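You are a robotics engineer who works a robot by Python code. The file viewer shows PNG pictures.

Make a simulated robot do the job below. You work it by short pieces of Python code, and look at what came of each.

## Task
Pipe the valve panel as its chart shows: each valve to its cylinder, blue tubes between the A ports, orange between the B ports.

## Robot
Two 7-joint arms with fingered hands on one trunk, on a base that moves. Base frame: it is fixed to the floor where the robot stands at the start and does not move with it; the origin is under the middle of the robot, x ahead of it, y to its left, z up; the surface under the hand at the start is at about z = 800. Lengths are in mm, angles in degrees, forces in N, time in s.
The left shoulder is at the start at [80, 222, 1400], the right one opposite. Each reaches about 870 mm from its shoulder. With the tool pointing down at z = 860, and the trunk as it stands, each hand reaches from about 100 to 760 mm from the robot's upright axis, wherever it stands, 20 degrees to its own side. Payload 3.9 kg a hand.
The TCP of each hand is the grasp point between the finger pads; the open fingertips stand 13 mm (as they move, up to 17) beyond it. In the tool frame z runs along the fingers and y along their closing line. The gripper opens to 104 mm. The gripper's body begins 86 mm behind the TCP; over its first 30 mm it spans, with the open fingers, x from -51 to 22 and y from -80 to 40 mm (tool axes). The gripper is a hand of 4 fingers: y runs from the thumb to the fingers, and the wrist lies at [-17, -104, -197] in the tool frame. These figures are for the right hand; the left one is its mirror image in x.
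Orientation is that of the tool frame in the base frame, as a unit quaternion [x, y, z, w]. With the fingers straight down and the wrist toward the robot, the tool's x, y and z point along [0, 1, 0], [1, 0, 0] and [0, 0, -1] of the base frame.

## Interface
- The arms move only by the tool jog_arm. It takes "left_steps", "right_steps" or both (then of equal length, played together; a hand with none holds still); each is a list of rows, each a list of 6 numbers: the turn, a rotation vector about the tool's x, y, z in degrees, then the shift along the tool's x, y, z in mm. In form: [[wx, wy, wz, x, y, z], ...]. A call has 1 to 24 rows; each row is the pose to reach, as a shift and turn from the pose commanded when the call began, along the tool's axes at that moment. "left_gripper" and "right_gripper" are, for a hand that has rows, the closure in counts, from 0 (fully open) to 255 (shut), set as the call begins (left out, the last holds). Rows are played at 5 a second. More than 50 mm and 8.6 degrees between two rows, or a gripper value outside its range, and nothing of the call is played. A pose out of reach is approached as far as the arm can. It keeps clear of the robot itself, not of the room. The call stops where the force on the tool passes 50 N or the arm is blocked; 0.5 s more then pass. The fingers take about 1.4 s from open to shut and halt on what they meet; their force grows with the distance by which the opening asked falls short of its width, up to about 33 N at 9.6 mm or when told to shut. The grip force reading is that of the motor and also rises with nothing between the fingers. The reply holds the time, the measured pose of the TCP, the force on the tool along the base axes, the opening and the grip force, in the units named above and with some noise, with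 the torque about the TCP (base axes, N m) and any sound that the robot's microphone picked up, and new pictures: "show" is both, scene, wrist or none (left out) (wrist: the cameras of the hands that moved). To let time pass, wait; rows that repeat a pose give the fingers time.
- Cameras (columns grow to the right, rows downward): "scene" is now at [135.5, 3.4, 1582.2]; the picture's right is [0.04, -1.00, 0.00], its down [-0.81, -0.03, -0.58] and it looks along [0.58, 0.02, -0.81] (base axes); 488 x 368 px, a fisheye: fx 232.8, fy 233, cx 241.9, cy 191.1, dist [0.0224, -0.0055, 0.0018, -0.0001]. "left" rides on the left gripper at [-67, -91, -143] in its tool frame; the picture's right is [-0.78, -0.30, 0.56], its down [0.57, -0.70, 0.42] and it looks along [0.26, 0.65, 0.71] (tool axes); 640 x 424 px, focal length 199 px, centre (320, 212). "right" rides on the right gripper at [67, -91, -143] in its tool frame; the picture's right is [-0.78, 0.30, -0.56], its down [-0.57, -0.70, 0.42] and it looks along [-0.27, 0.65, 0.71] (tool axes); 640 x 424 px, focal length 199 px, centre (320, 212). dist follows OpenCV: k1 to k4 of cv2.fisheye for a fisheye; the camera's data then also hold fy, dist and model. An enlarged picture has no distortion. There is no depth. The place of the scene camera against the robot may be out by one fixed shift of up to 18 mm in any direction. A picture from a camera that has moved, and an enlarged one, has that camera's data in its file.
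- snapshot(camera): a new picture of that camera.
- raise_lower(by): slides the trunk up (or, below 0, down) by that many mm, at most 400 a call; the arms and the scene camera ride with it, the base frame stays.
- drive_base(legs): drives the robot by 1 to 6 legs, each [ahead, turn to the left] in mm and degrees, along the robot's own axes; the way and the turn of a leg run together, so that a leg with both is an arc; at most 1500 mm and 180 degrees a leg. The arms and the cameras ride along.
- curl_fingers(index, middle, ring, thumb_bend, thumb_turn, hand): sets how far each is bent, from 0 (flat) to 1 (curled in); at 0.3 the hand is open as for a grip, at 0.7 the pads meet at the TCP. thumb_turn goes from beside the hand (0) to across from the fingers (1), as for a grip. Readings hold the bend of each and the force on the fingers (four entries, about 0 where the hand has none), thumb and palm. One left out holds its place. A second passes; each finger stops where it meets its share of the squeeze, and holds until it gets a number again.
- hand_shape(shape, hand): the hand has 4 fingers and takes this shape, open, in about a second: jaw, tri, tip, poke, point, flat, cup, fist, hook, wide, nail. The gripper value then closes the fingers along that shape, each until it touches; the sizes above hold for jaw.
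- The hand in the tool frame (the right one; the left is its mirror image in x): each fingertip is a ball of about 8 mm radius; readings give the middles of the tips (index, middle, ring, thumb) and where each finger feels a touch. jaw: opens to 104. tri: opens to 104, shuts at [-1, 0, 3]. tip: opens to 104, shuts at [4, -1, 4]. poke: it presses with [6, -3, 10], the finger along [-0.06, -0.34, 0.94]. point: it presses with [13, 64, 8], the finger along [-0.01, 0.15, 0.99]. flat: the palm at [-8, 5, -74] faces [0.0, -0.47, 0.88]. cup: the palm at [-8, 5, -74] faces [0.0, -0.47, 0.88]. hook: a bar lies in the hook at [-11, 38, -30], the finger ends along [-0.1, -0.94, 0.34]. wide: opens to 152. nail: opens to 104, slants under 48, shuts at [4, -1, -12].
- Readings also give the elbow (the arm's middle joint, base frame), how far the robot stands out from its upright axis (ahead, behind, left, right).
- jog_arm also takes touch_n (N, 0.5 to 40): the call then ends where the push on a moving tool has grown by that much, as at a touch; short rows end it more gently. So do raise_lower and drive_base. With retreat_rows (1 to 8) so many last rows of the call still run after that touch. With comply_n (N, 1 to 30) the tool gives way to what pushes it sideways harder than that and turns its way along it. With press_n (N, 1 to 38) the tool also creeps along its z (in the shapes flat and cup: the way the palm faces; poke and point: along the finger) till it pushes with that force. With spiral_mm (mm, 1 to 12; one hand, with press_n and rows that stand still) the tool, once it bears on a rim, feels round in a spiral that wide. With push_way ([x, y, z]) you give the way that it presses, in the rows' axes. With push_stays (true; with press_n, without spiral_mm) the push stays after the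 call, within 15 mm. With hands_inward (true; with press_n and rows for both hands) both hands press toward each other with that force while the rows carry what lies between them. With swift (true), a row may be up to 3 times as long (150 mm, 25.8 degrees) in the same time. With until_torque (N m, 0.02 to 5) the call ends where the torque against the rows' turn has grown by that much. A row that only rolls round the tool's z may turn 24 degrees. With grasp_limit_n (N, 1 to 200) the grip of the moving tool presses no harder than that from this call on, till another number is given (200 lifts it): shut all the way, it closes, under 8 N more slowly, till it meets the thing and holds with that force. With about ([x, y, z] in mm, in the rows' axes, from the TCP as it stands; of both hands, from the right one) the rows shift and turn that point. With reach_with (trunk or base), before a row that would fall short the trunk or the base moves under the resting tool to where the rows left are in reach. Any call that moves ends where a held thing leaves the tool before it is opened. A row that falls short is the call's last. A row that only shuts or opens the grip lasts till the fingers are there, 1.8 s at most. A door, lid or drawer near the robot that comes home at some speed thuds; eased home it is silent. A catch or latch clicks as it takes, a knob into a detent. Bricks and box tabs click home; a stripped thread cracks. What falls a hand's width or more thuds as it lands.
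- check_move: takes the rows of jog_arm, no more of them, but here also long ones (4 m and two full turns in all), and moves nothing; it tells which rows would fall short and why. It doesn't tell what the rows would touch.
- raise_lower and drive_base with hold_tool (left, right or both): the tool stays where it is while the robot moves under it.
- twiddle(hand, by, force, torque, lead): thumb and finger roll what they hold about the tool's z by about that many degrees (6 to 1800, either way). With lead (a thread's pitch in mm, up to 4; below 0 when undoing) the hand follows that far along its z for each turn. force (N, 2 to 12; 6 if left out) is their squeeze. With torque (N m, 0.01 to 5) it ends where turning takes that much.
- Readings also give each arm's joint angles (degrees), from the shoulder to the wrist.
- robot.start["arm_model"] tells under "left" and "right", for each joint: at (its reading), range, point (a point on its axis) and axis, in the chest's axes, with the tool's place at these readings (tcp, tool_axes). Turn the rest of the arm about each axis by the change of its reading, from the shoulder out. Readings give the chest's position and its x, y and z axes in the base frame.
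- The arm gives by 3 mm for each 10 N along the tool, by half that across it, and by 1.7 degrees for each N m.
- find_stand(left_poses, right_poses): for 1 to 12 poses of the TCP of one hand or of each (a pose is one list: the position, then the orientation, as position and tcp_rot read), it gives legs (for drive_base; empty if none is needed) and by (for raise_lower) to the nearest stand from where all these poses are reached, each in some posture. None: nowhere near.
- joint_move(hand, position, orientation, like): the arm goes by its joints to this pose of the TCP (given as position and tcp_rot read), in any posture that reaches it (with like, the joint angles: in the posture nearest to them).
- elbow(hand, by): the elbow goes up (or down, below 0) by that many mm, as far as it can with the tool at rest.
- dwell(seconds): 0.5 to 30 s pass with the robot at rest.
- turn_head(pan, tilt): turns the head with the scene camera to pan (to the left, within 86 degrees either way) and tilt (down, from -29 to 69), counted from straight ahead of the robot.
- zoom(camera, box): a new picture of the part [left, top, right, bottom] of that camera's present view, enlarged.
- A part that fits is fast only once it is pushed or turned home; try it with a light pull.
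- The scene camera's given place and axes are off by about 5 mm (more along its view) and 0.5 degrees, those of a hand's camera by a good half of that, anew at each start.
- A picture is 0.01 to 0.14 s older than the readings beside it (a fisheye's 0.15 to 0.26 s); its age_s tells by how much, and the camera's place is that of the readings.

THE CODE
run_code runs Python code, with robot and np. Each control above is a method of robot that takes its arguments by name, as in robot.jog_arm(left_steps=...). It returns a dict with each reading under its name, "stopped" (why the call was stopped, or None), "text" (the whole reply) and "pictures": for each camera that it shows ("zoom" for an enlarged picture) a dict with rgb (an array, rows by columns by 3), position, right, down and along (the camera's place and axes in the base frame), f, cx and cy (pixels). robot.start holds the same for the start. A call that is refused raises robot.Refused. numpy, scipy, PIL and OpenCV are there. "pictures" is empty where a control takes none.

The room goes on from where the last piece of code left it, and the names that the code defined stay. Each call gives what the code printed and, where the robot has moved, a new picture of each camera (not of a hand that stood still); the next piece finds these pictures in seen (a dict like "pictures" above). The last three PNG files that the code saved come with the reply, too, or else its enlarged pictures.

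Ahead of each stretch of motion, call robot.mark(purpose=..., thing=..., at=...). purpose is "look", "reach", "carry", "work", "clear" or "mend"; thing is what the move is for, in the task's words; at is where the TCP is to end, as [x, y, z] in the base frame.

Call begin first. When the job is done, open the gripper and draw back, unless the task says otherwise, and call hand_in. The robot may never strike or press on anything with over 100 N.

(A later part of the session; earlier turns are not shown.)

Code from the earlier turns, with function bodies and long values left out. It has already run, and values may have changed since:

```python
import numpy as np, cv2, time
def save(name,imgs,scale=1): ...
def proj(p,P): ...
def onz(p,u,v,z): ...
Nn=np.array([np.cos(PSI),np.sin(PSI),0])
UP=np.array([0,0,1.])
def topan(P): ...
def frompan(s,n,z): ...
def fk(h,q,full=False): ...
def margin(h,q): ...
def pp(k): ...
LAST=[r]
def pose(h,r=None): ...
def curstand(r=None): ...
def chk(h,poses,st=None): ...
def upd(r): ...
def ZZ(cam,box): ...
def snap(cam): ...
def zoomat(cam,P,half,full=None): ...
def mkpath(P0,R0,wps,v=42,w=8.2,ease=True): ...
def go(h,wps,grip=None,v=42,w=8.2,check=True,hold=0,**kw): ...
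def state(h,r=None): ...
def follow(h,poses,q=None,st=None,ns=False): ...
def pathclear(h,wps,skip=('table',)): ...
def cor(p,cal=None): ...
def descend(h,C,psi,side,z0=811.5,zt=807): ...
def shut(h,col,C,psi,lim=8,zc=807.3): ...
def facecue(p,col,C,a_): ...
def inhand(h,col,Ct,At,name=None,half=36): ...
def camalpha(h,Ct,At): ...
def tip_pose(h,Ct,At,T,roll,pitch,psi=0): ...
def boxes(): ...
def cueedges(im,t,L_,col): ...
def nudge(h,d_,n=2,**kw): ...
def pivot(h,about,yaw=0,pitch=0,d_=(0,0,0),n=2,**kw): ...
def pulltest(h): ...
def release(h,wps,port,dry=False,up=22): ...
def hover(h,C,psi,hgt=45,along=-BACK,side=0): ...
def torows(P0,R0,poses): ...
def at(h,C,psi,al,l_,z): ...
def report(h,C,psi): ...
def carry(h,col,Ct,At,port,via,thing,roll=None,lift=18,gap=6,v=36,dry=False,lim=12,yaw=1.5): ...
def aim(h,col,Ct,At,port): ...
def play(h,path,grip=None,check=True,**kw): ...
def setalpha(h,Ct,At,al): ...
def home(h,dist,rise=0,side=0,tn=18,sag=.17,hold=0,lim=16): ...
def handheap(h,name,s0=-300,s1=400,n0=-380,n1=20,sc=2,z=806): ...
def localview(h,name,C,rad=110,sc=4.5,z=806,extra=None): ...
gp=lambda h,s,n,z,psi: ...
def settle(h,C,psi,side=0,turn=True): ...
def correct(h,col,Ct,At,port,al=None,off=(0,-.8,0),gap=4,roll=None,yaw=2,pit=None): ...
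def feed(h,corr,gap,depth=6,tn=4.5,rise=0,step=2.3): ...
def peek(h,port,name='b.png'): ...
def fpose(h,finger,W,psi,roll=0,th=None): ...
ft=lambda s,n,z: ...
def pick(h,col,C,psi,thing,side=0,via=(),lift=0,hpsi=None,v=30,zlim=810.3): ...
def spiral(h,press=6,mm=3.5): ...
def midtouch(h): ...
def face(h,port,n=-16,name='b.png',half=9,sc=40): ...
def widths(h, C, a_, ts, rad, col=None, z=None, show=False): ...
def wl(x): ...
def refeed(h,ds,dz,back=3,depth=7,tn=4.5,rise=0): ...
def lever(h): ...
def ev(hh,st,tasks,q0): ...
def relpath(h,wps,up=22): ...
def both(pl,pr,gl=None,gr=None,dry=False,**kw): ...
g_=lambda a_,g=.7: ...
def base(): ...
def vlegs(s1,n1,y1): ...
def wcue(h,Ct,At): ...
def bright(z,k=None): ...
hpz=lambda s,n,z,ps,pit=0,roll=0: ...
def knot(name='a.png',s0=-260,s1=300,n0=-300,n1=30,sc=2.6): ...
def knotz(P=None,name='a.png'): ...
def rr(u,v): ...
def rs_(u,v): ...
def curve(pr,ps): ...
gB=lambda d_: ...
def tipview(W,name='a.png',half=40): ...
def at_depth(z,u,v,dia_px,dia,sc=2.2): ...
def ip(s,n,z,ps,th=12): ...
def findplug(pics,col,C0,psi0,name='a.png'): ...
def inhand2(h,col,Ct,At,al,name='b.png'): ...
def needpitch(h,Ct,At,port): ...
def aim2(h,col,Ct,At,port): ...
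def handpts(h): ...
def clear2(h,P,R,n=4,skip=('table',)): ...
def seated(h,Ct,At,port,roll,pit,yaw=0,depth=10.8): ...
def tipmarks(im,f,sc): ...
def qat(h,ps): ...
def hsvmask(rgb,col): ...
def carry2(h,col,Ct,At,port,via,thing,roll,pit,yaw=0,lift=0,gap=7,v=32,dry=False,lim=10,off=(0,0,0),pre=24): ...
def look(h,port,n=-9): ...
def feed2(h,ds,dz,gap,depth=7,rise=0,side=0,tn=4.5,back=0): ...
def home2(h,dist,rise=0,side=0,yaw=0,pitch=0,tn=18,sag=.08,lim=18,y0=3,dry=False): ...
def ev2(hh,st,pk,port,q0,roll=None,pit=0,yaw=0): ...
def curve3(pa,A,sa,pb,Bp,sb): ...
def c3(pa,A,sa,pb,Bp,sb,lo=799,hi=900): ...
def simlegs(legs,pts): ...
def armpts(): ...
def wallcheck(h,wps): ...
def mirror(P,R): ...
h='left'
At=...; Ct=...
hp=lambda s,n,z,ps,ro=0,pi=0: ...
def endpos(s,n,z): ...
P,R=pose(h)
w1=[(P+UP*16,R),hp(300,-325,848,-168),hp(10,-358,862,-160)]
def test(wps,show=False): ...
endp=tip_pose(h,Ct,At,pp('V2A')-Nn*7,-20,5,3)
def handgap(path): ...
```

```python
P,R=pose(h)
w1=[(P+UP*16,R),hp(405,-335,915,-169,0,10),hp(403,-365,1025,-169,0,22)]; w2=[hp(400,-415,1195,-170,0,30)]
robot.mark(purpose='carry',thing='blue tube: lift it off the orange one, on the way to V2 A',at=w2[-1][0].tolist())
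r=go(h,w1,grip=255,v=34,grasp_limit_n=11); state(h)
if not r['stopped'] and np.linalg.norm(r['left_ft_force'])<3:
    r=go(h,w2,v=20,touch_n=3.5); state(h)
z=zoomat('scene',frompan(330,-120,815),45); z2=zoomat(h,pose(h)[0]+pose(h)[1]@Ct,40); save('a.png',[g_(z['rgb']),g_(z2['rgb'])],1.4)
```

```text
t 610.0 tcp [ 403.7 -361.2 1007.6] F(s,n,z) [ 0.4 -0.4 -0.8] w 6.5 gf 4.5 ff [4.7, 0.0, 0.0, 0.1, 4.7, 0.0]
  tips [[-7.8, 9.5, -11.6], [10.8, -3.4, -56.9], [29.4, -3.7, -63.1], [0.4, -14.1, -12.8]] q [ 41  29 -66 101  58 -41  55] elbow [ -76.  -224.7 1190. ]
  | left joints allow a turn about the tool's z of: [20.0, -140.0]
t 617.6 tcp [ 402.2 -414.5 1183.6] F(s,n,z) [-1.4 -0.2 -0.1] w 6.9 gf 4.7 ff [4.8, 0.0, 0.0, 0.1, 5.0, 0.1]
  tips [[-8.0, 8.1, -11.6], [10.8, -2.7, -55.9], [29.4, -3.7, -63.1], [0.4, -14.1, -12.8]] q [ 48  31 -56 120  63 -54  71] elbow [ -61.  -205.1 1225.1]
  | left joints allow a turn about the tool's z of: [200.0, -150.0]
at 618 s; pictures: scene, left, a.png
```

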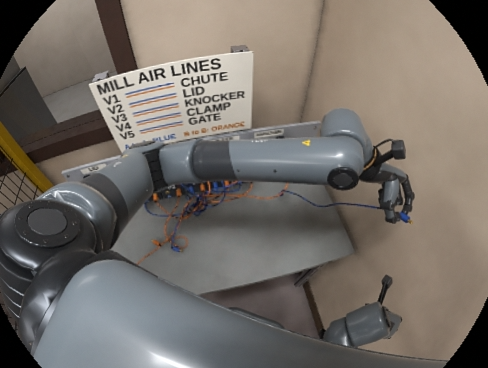

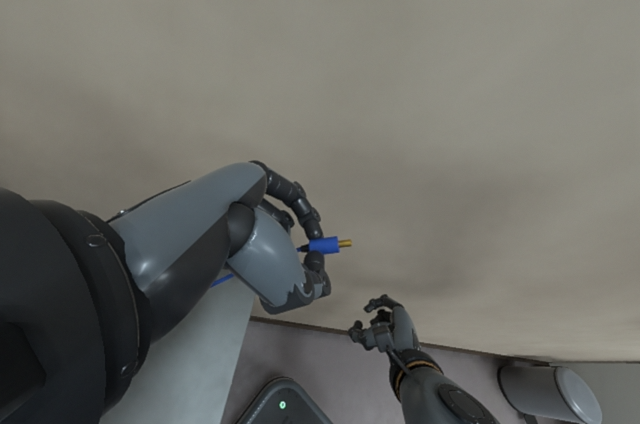

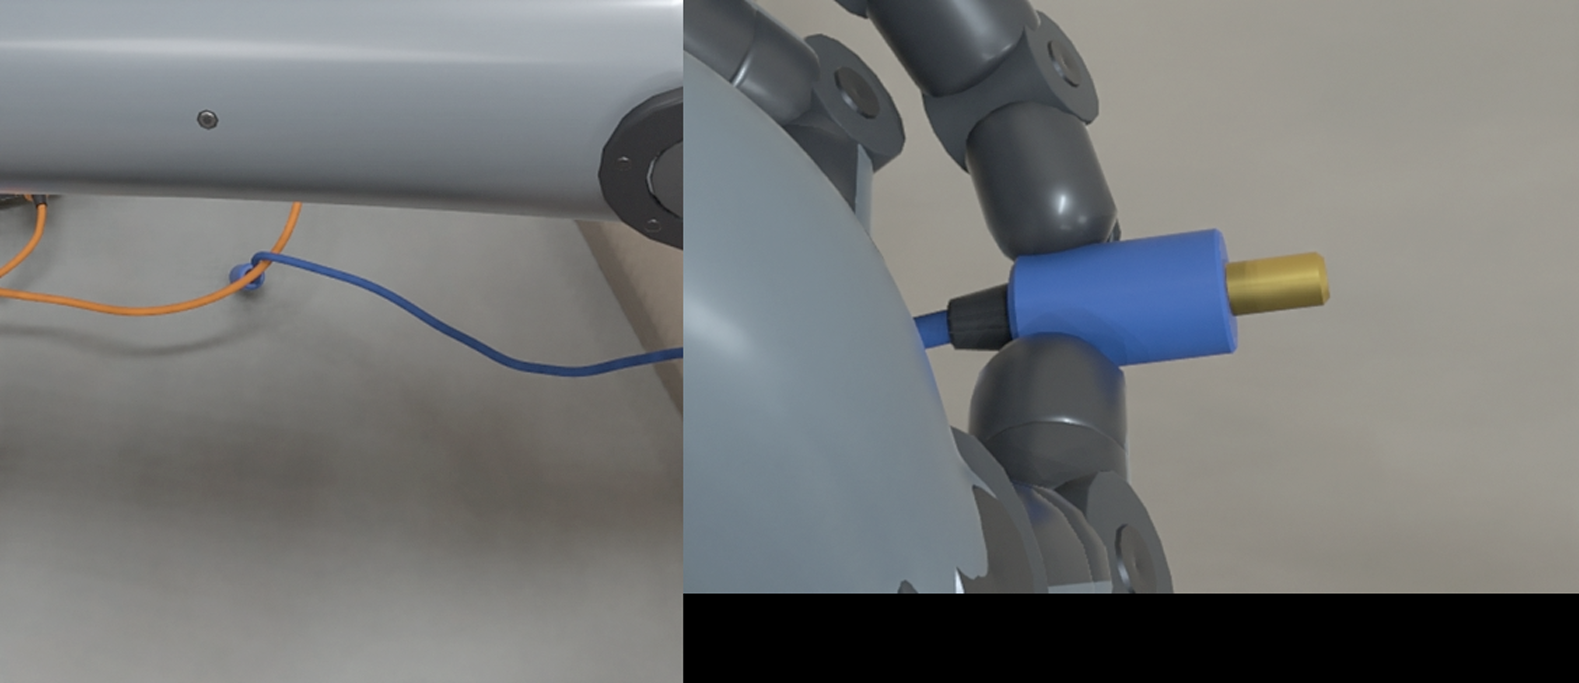

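```python
w2=[hp(395,-425,1270,-168,0,33)]
print(test(w2),handgap(mkpath(*pose(h),w2)))
r=go(h,w2,v=20,touch_n=3.5); state(h)
z=zoomat('scene',frompan(330,-170,815),55); save('a.png',[g_(z['rgb'])],2)
```

```text
(3, 19.68181205980231, 'ok') (102, 'tcp', 'cam')
t 621.2 tcp [ 395.6 -424.  1255.4] F(s,n,z) [-0.1  0.3  0. ] w 7.0 gf 4.8 ff [3.9, 0.0, 0.1, 0.1, 4.0, 0.1]
  tips [[-8.3, 8.9, -12.0], [10.8, -2.7, -55.9], [29.4, -3.7, -63.1], [0.4, -14.1, -12.8]] q [ 51  31 -50 124  66 -59  80] elbow [ -56.  -194.8 1239. ]
  | left joints allow a turn about the tool's z of: [220.0, -140.0]
at 621 s; pictures: scene, left, a.png
```

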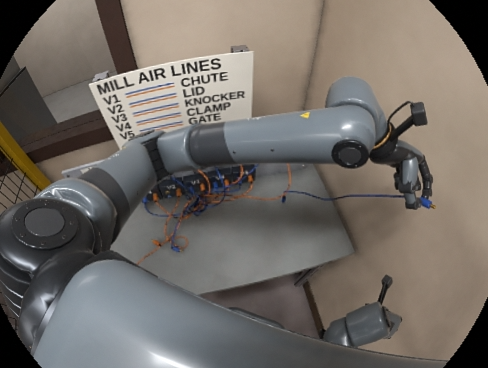

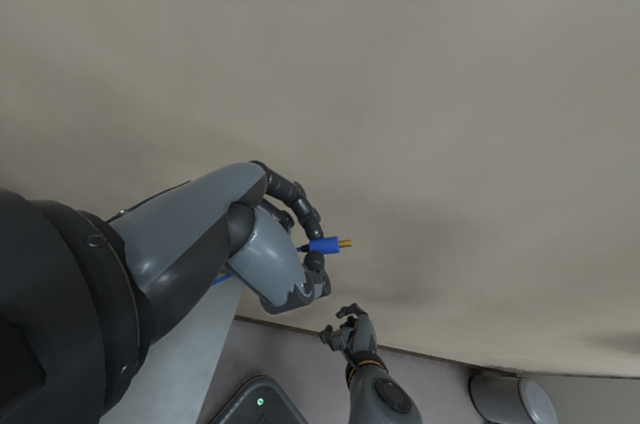

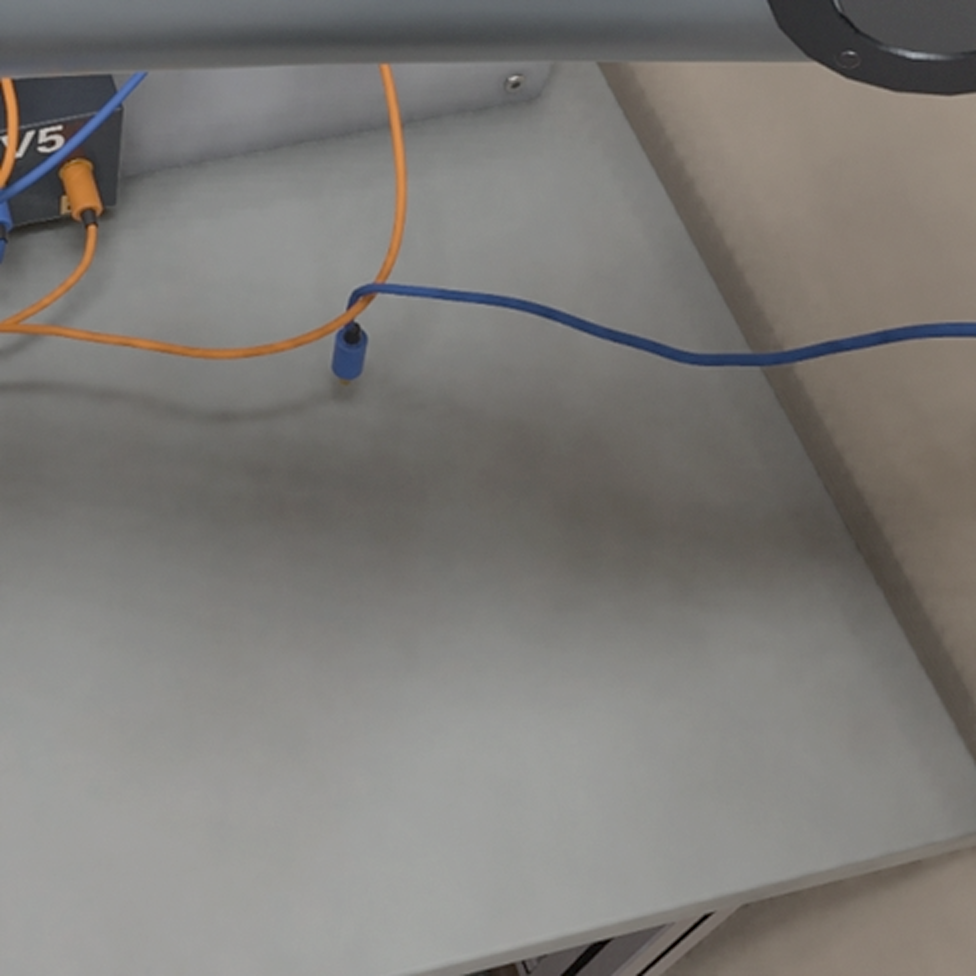

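```python
zc=cor(z); print(z['rgb'].shape)
for nm,(u,v) in {'pin':(345,383),'relief':(352,328),'cross':(372,290),'orange low':(230,355),'shadow':(230,418)}.items():
    print(nm,[topan(onz(zc,u/2,v/2,zz)).round().tolist() for zz in(800,830,860,890)])
P,R=pose(h); print(topan(P+R@Ct), topan(zc['position']))
z2=zoomat('scene',onz(zc,348/2,340/2,830),18); fr=snap('right'); save('a.png',[g_(z2['rgb']),g_(fr['rgb'])],1.4)
print(proj(cor(fr),onz(zc,348/2,340/2,830)))
```

```text
(488, 488, 3)
pin [[305.0, -111.0, 800.0], [295.0, -127.0, 830.0], [285.0, -143.0, 860.0], [275.0, -159.0, 890.0]]
relief [[318.0, -83.0, 800.0], [308.0, -100.0, 830.0], [297.0, -117.0, 860.0], [286.0, -134.0, 890.0]]
cross [[335.0, -64.0, 800.0], [324.0, -82.0, 830.0], [312.0, -100.0, 860.0], [301.0, -118.0, 890.0]]
orange low [[257.0, -84.0, 800.0], [249.0, -101.0, 830.0], [241.0, -118.0, 860.0], [233.0, -135.0, 890.0]]
shadow [[247.0, -116.0, 800.0], [239.0, -132.0, 830.0], [231.0, -148.0, 860.0], [224.0, -164.0, 890.0]]
[ 393.9 -424.6 1270.1] [  51.9 -507.9 1546.9]
[-2441.4  2598.1]
at 624 s; pictures: a.png
```

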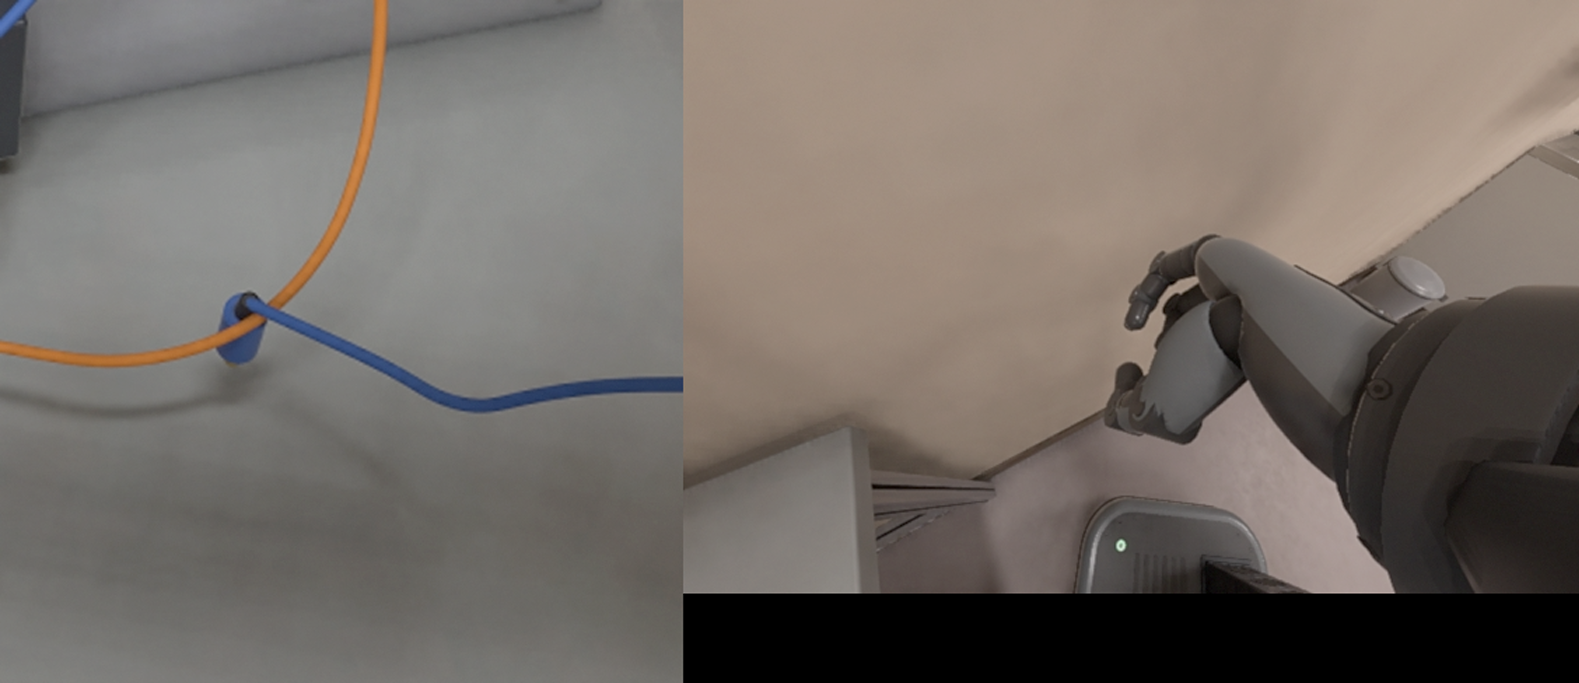

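```python
w2=[hp(385,-425,1342,-165,0,36)]
t_=test(w2); print(t_,handgap(mkpath(*pose(h),w2)))
if t_[2]=='ok':
    robot.mark(purpose='carry',thing='blue tube: lift it off the orange one, on the way to LID A',at=w2[-1][0].tolist())
    r=go(h,w2,v=20,touch_n=3.5); state(h)
    z=zoomat('scene',frompan(330,-170,815),55); save('a.png',[g_(z['rgb'])],2)
```

```text
(3, 16.03600261797125, 'ok') (152, 'tcp', 'cam')
t 627.7 tcp [ 386.  -425.1 1326.6] F(s,n,z) [-0.7 -0.2  0. ] w 6.7 gf 5.1 ff [4.1, 0.1, 0.0, 0.0, 4.0, 0.1]
  tips [[-7.5, 8.2, -11.7], [10.8, -2.7, -55.9], [29.4, -3.7, -63.1], [0.0, -14.6, -14.1]] q [ 55  32 -43 128  70 -64  88] elbow [ -45.1 -186.2 1261.9]
  | left joints allow a turn about the tool's z of: [230.0, -140.0]
at 628 s; pictures: scene, left, a.png
```

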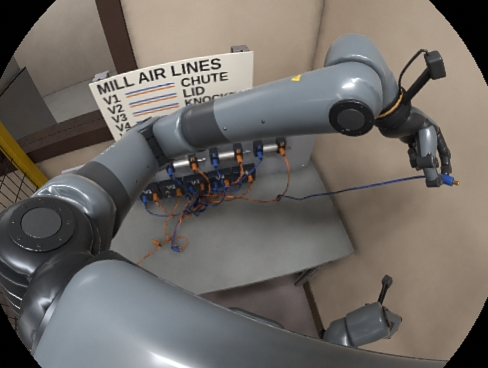

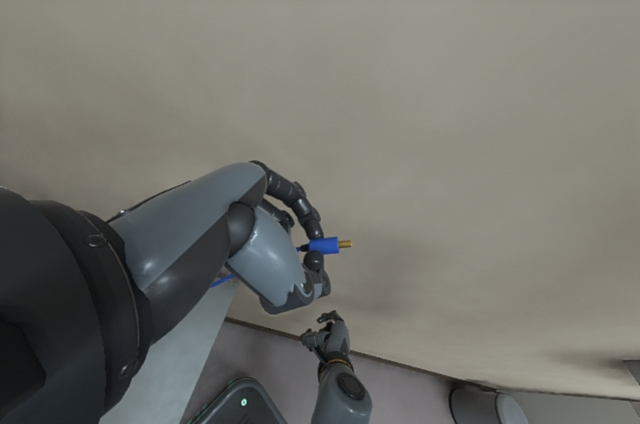

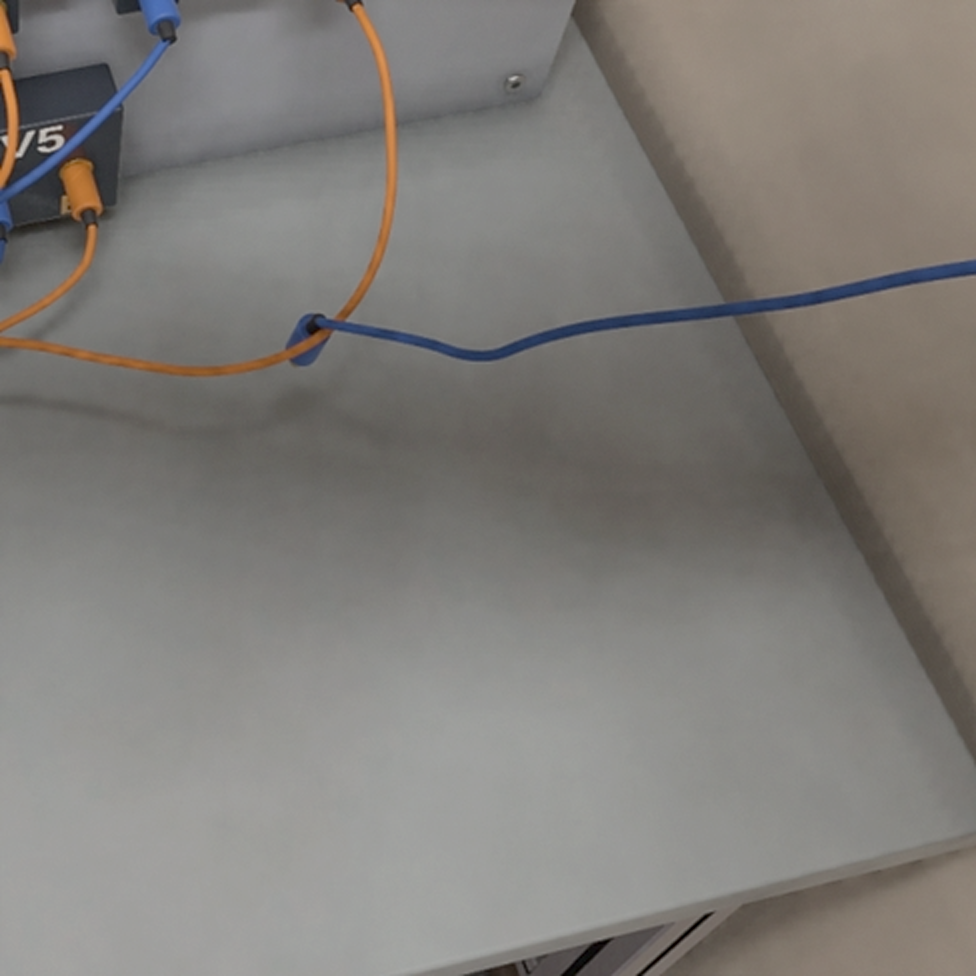

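```python
z=zoomat('scene',frompan(330,-170,815),55); zc=cor(z)
fs=snap('scene')
z2=zoomat('scene',frompan(285,-115,815),22); z3=ZZ('scene',[270,110,450,290]); save('a.png',[g_(z2['rgb']),g_(z3['rgb'])],1.6); print(z2['f'],LAST[0]['t'])
save('b.png',[g_(z['rgb'])],2)
```

```text
1820.5 627.7
at 628 s; pictures: a.png, b.png
```

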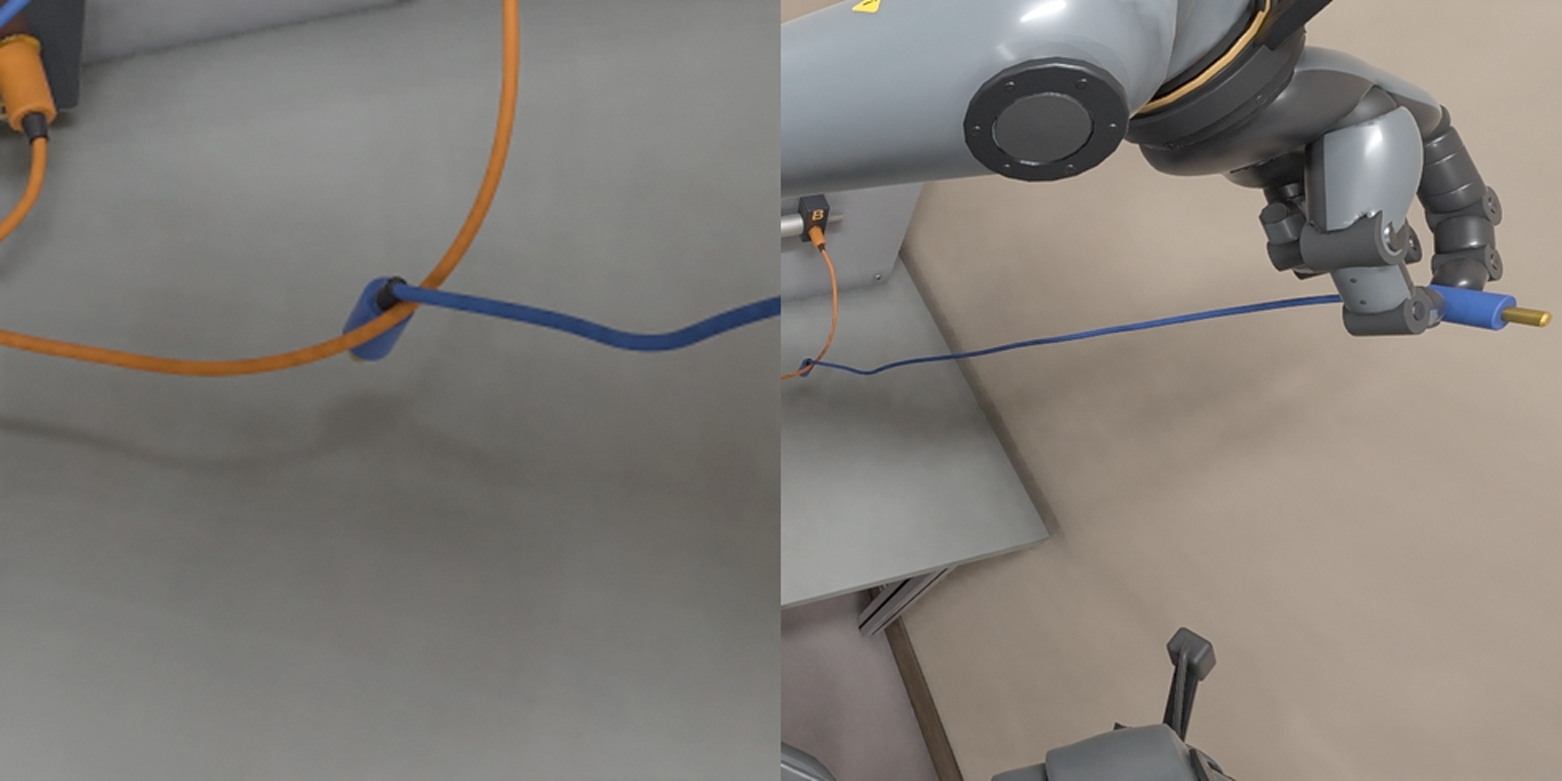

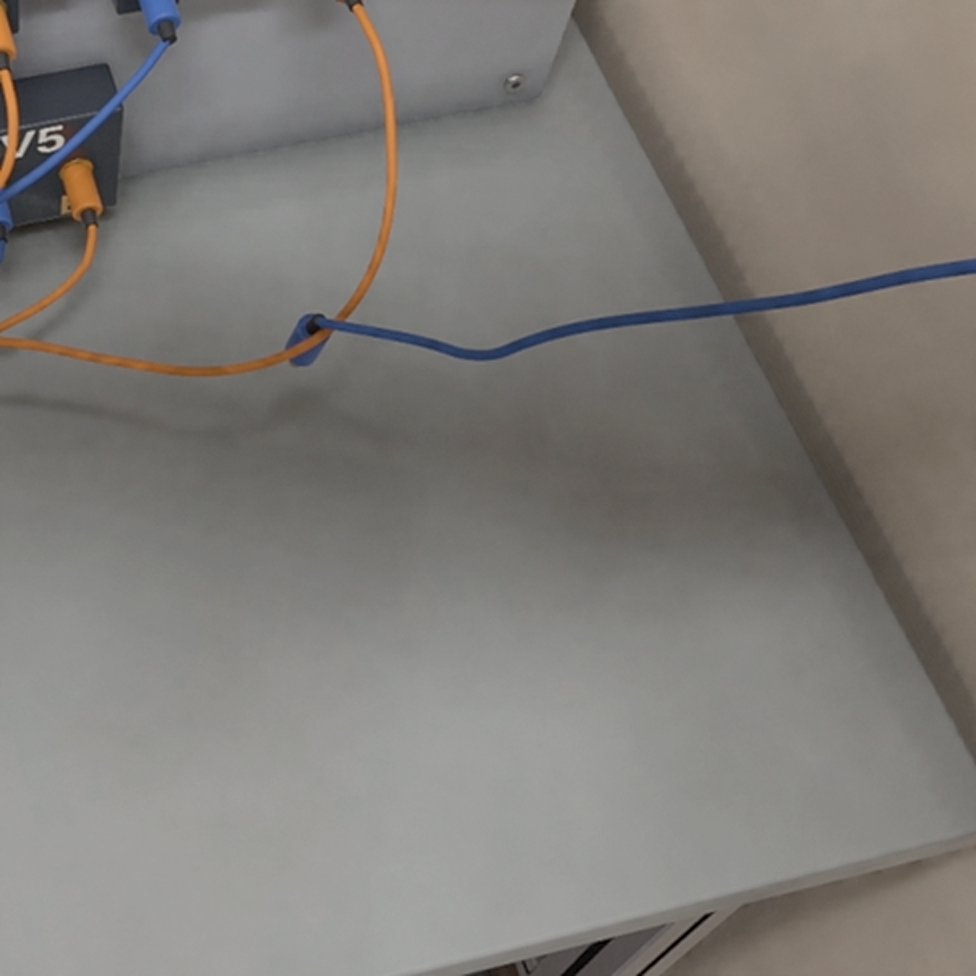

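```python
for top in [(395,-465,1420,-165,0,40),(400,-480,1400,-168,0,38),(390,-440,1440,-165,0,42),(400,-500,1440,-168,0,42),(390,-450,1480,-165,0,45)]:
    w2=[hp(*top)]; print(top,np.linalg.norm(frompan(*top[:3])-frompan(275,-135,865)).round(),test(w2),handgap(mkpath(*pose(h),w2)),pathclear(h,w2))
print([l for l in LAST[0]['text'].split('\n') if 'trunk' in l])
```

```text
(395, -465, 1420, -165, 0, 40) 657.0 (4, 16.087197144187115, 'ok') (202, 'tcp', 'wrist') (73.7, 'ixpip', 'wall')
(400, -480, 1400, -168, 0, 38) 649.0 (3, 16.55632053884166, 'ok') (201, 'tcp', 'wrist') (66.7, 'ixpip', 'wall')
(390, -440, 1440, -165, 0, 42) 661.0 (4, 16.337241178774207, 'ok') (208, 'tcp', 'wrist') (78.7, 'ixpip', 'wall')
(400, -500, 1440, -168, 0, 42) 692.0 (4, 16.227980107493764, 'ok') (202, 'tcp', 'wrist') (66.8, 'ixpip', 'wall')
(390, -450, 1480, -165, 0, 45) 700.0 (5, 16.253262597998315, 'ok') (208, 'tcp', 'wrist') (78.7, 'ixpip', 'wall')
['trunk travel left (down, up): [-830.0, 110.0]']
at 628 s; pictures: scene
```

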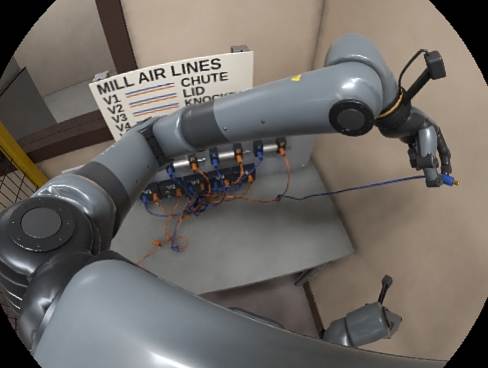

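```python
w2=[hp(380,-412,1468,-160,0,42)]
t_=test(w2); print(t_)
if t_[2]=='ok':
    robot.mark(purpose='carry',thing='blue tube: lift it off the orange one, on the way to LID A',at=w2[-1][0].tolist())
    r=go(h,w2,v=20,touch_n=3.5); state(h)
    z=zoomat('scene',frompan(330,-200,850),65); save('a.png',[g_(z['rgb'])],2)
```

```text
(4, 15.937976164287846, 'ok')
t 633.4 tcp [ 383.  -412.6 1452.6] F(s,n,z) [-0.3 -0.4 -0.8] w 6.4 gf 10.6 ff [9.8, 0.0, 0.0, 0.0, 9.7, 0.0]
  tips [[-8.4, 8.2, -11.7], [11.1, -2.2, -57.8], [29.6, -4.5, -63.2], [0.2, -14.3, -14.3]] q [ 65  30 -31 126  78 -70  99] elbow [ -17.2 -172.6 1311.1]
  | left joints allow a turn about the tool's z of: [240.0, -120.0]
at 634 s; pictures: scene, left, a.png
```

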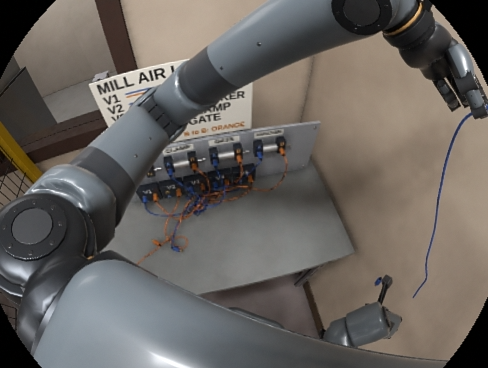

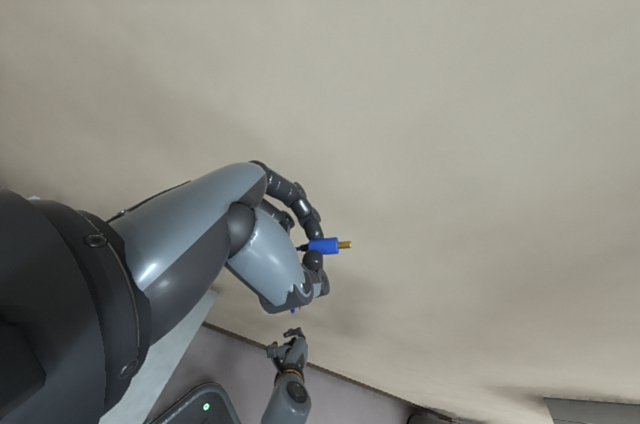

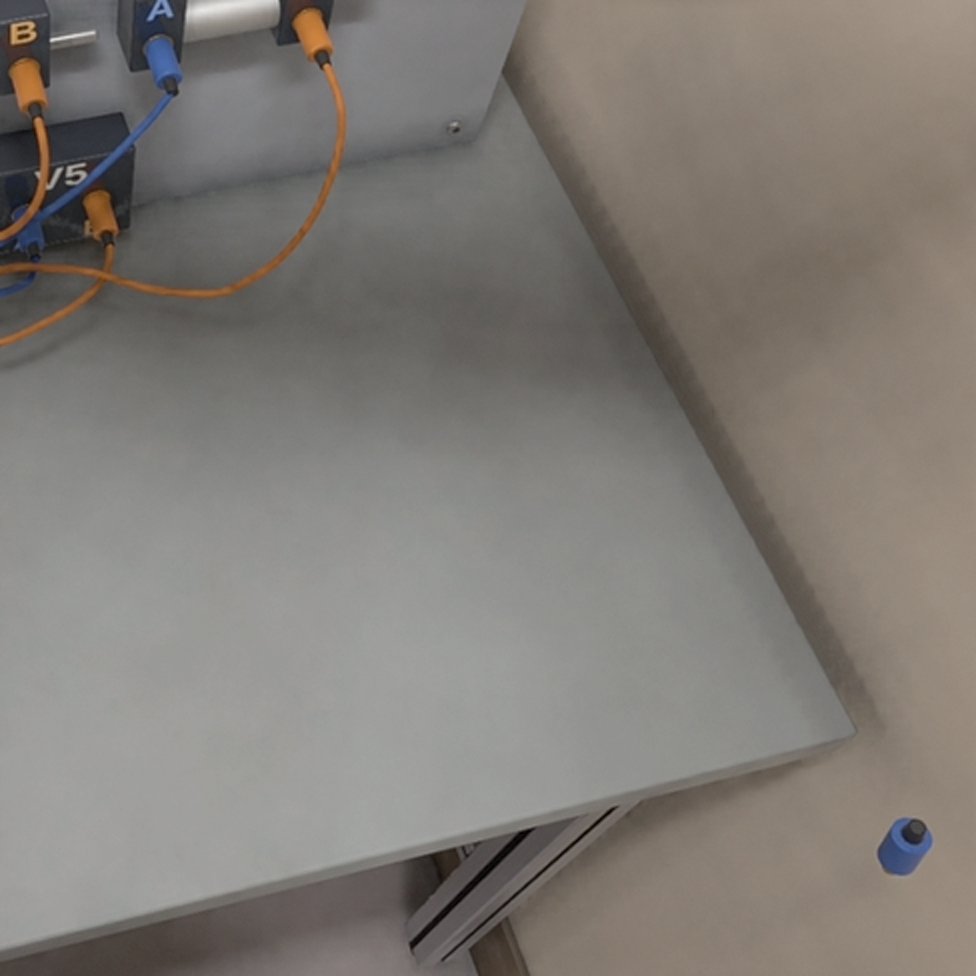

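```python
import time
ims=[]; 
for i in range(6):
    time.sleep(.4); p_=snap('scene'); ims.append(p_['rgb'][100:368,280:488])
save('a.png',ims,1.25)
```

```text
at 639 s; pictures: a.png
```

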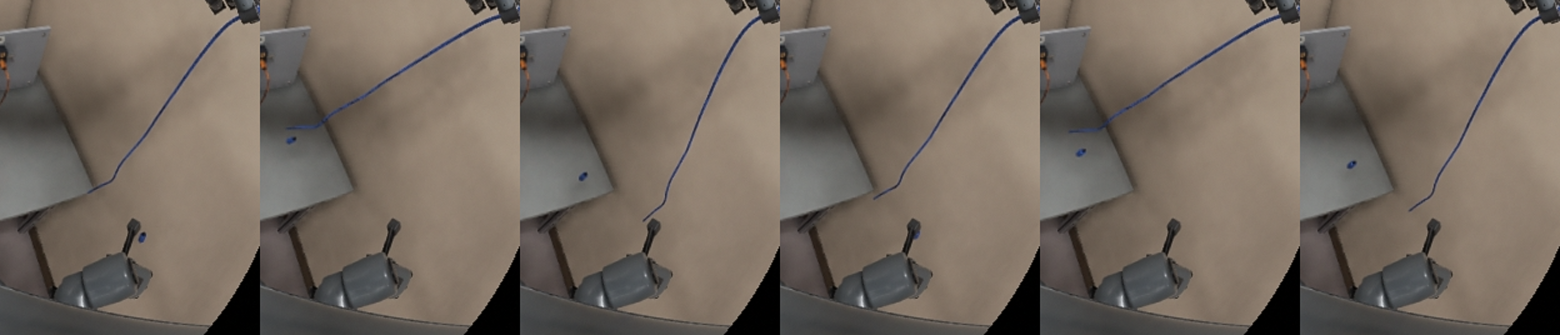

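```python
def track(n=8,dt=.1):
    out=[]
    for i in range(n):
        time.sleep(dt); p_=snap('scene'); a=p_['rgb'].astype(int); m=((a[...,2]-a[...,0]>25)&(a[...,2]-a[...,1]>12)).astype(np.uint8); m[:185]=0; m[:,:300]=0
        d_=cv2.distanceTransform(m,cv2.DIST_L2,3); v,u=np.unravel_index(cv2.GaussianBlur(m.astype(np.float32),(0,0),2).argmax(),m.shape)
        out.append(topan(onz(cor(p_),u,v,860))[:2].round().astype(int).tolist())
    return out,p_
r=upd(robot.dwell(seconds=15)); o_,p_=track(); print(o_)
```

```text
[[413, -350], [413, -350], [413, -350], [413, -350], [413, -350], [413, -350], [413, -350], [413, -350]]
at 657 s; pictures: scene
```

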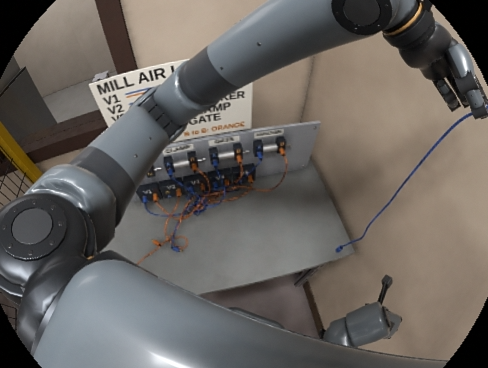

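```python
o_,p_=track(5,.15); print(o_)
z=ZZ('scene',[315,225,365,275]); save('a.png',[g_(z['rgb'])],1.5); print(z['f'])
zc=cor(z); a=z['rgb'].astype(int); m=((a[...,2]-a[...,0]>25)).astype(np.uint8); d_=cv2.distanceTransform(m,cv2.DIST_L2,5); v,u=np.unravel_index(d_.argmax(),m.shape); print(u,v,d_.max(),7*z['f']/d_.max())
for zz in(820,860,900,940): W=onz(zc,u,v,zz); print(topan(W),np.linalg.norm(W-zc['position']))
```

```text
[[413, -350], [413, -350], [413, -350], [413, -350], [413, -350]]
1728.7
208 227 19.987597 605.4205
[ 427.5 -346.3  820. ] 834.039120992947
[ 406.9 -355.2  860. ] 788.1440957919546
[ 386.2 -364.1  900. ] 742.2490705909621
[ 365.5 -373.   940. ] 696.3540453899698
at 657 s; pictures: a.png
```

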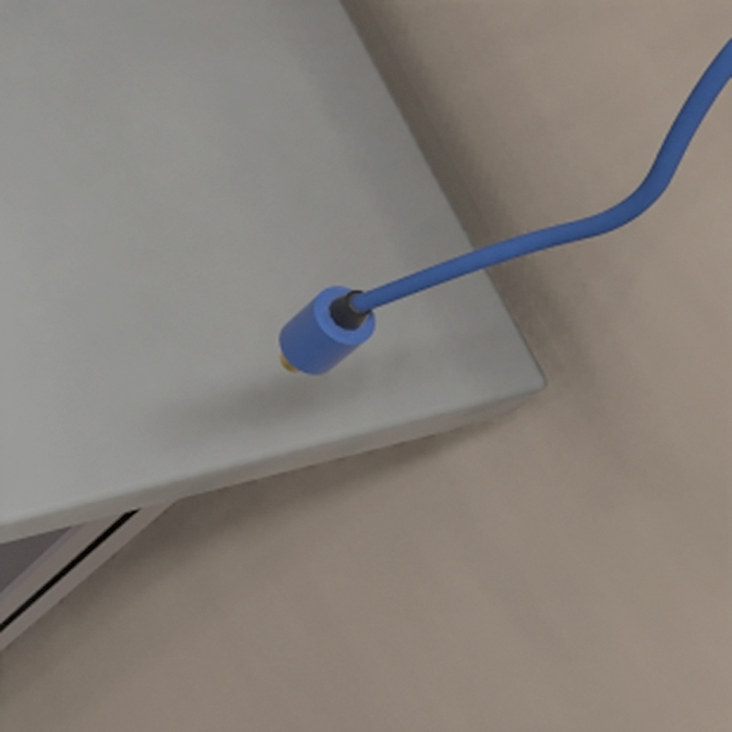

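```python
Ct,At=inhand2(h,'B',Ct,At,camalpha(h,Ct,At))
endL=[tip_pose(h,Ct,At,pp('LIA')-Nn*24+UP*.8,-26,1,1.5),tip_pose(h,Ct,At,pp('LIA')-Nn*7+UP*.8,-26,1,1.5)]
for mid in [[hp(355,-290,1390,-152,0,36),hp(300,-245,1250,-138,0,24),hp(160,-235,1060,-105,0,8),hp(-60,-225,965,-60,-6,0),hp(-280,-180,970,-18,-20,0),hp(-362,-105,976,-2,-26,1)],
            [hp(355,-290,1390,-152,0,36),hp(300,-245,1250,-138,0,24),hp(160,-235,1060,-110,5,8),hp(-60,-215,965,-70,0,0),hp(-280,-170,970,-28,-16,0),hp(-362,-100,976,-4,-26,1)]]:
    print(test(mid+endL,True),min(clear2(h,*p,n=1)[0] for p in mkpath(*pose(h),mid+endL)))
```

```text
C [ 380.2 -411.3 1467.3] psi -162.6 pit 40.7 cost 10.8 tip [ 385.4 -427.7 1482.1] pinch at -8.7
[ 378. -388. 1459.] [ 64  33 -30 125  79 -69  97] 0.0
[ 365. -317. 1419.] [ 57  41 -29 125  80 -68  91] 0.0
[ 343. -272. 1355.] [ 49  48 -31 129  74 -65  90] 0.0
[ 315. -249. 1282.] [ 39  54 -34 135  60 -63  93] 0.0
[ 278. -242. 1208.] [ 26  56 -39 141  40 -65 101] 0.0
[ 234. -238. 1139.] [ 12  55 -43 143  18 -69 106] 0.0
[ 180. -236. 1077.] [ -3  51 -45 142  -2 -72 110] 0.0
[ 114. -233. 1029.] [-20  47 -42 140 -17 -73 115] 0.0
[  41. -230.  990.] [-35  42 -35 138 -24 -71 121] 0.0
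[ -38. -226.  967.] [-46  36 -26 137 -26 -71 125] 0.0
[-120. -219.  966.] [-56  28 -14 138 -19 -68 125] 0.0
[-204. -203.  968.] [-58  16   3 138  -4 -70 118] 0.0
[-281. -180.  970.] [-50  10  20 133  10 -79 115] 0.0
[-349. -130.  975.] [-37  12  35 122  19 -86 114] 0.0
[-369.  -51.  976.] [-23  20  39 107  19 -90 118] 0.0
(30, 0.9236987947232649, 'ok') (26.3, 'thip', 'LIAbar')
[ 378. -389. 1459.] [ 64  33 -30 125  79 -69  97] 0.0
[ 366. -319. 1420.] [ 58  41 -29 125  80 -68  91] 0.0
[ 344. -273. 1358.] [ 49  48 -30 129  74 -65  90] 0.0
[ 317. -251. 1286.] [ 39  54 -34 135  61 -63  93] 0.0
[ 281. -242. 1214.] [ 27  56 -38 140  41 -64  99] 0.0
[ 238. -239. 1145.] [ 12  55 -43 143  18 -66 104] 0.0
[ 186. -237. 1082.] [ -4  53 -45 142  -5 -66 107] 0.0
[ 122. -232. 1034.] [-20  49 -42 139 -20 -66 112] 0.0
[  52. -226.  995.] [-34  46 -35 137 -28 -64 119] 0.0
[ -25. -219.  969.] [-45  43 -28 135 -30 -63 125] 0.0
[-105. -209.  966.] [-55  38 -16 136 -24 -61 127] 0.0
[-188. -195.  967.] [-61  28  -1 136  -9 -61 121] 0.0
[-264. -176.  969.] [-55  17  14 133   7 -69 111] 0.0
[-325. -145.  973.] [-43  12  30 126  16 -80 108] 0.0
[-364.  -91.  976.] [-29  16  39 114  20 -89 114] 0.0
[-369.  -30.  976.] [-19  22  39 103  18 -90 118] 0.0
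(31, 1.0098204045625039, 'ok') (26.3, 'thip', 'LIAbar')
at 657 s; pictures: scene, b.png
```

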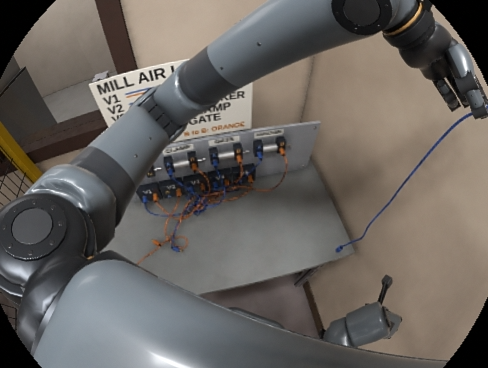

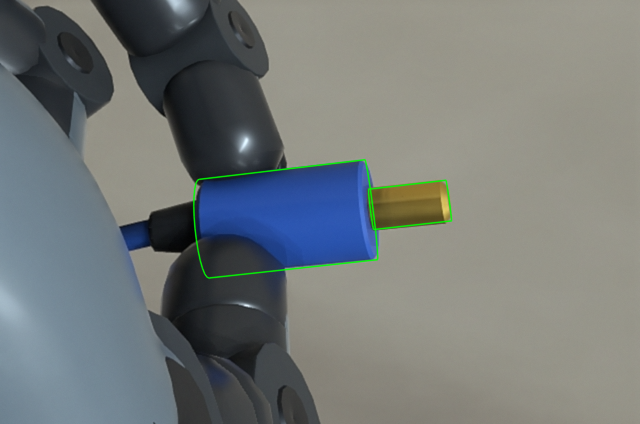

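```python
mid=[hp(362,-290,1395,-153,0,36),hp(315,-235,1255,-140,0,24),hp(175,-222,1055,-108,3,8),hp(-60,-220,960,-64,-4,0),hp(-280,-180,968,-20,-19,0),hp(-362,-105,976,-2,-26,1)]
path=mkpath(*pose(h),mid+endL,v=33); st=curstand(); res_=follow(h,path,ns=True)
el=np.array([[topan(st[0]+st[1]@p) for p in fk(h,q,True)[2][[3,5]]] for q,_ in res_]); print('elbow max n',el[:,0,1].max().round(),'min s',el[:,0,0].min().round(),'wrist max n',el[:,1,1].max().round(),len(path),min(margin(h,q) for q,_ in res_))
c_=chk(h,path[::-1][::2][::-1]); print(c_)
if c_=='ok' and el[:,0,1].max()<-90:
    robot.mark(purpose='carry',thing='blue tube to LID A',at=path[-1][0].tolist())
    r=play(h,path,grip=255,check=False,grasp_limit_n=11); state(h); look(h,'LIA')
```

```text
elbow max n -164.0 min s -349.0 wrist max n -108.0 38 4.708703542469522
ok
t 665.6 tcp [-367.9  -40.3  962.6] F(s,n,z) [-0.4 -0.1 -0.3] w 5.5 gf 5.2 ff [5.8, 0.0, 0.0, 0.0, 5.3, 0.0]
  tips [[-7.8, 8.1, -11.4], [10.9, -2.4, -57.0], [30.4, -5.0, -63.9], [-0.1, -15.2, -13.6]] q [-32  36  29 105  32 -83 132] elbow [-339.9 -460.9 1179.8]
  | left joints allow a turn about the tool's z of: [360.0, -70.0]
port [-369.9   -0.2  975.3] cam [-373.6  -18.2 1141.7] view dir (s,z) [-0.02, 1.0] midtouch [-371.1  -41.3  973.7] level alpha at n=-7: -3.8, n=-18: -0.1
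at 666 s; pictures: scene, left, a.png
```

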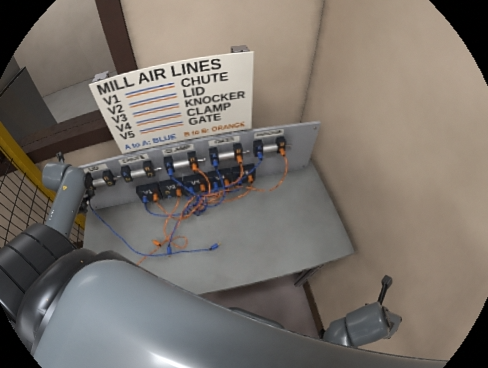

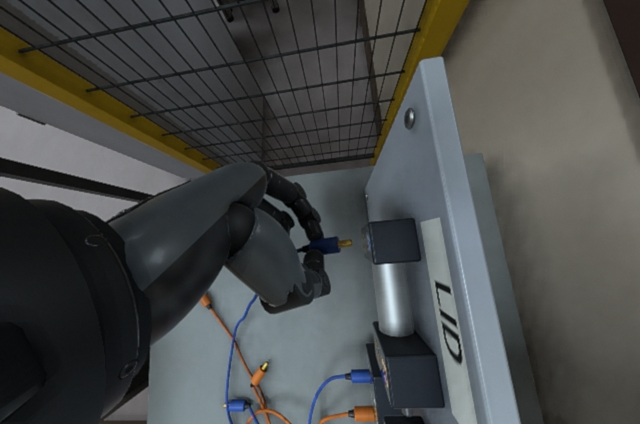

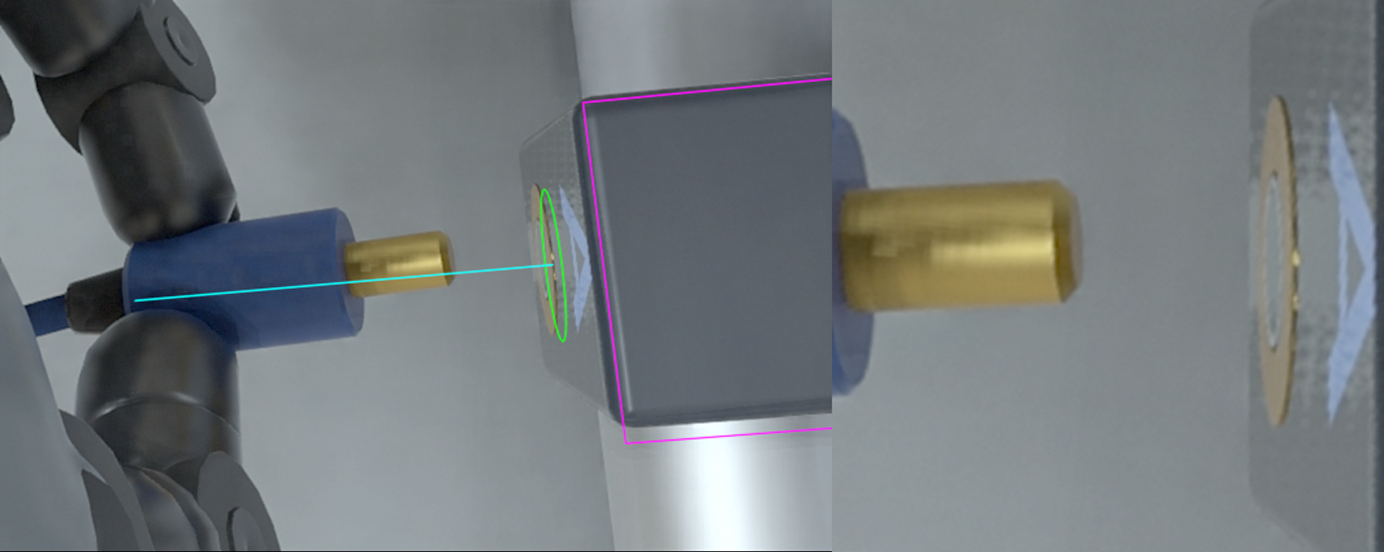

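```python
face(h,'LIA',n=-21,name='a.png')
print('model alpha',camalpha(h,Ct,At))
for al in (8,11):
    inhand2(h,'B',Ct,At,al)
```

```text
cam [-373.1  -18.5 1142.4] level alpha at n -21 0.9
model alpha 1.6113518767502308
C [-369.9  -33.9  974.4] psi 3.2 pit 6.7 cost 20.9 tip [-371.1  -11.4  977. ] pinch at -7.4
C [-369.9  -34.   974.8] psi 3.3 pit 9.6 cost 23.4 tip [-371.1  -11.7  978.6] pinch at -7.3
at 666 s; pictures: a.png, b.png
```

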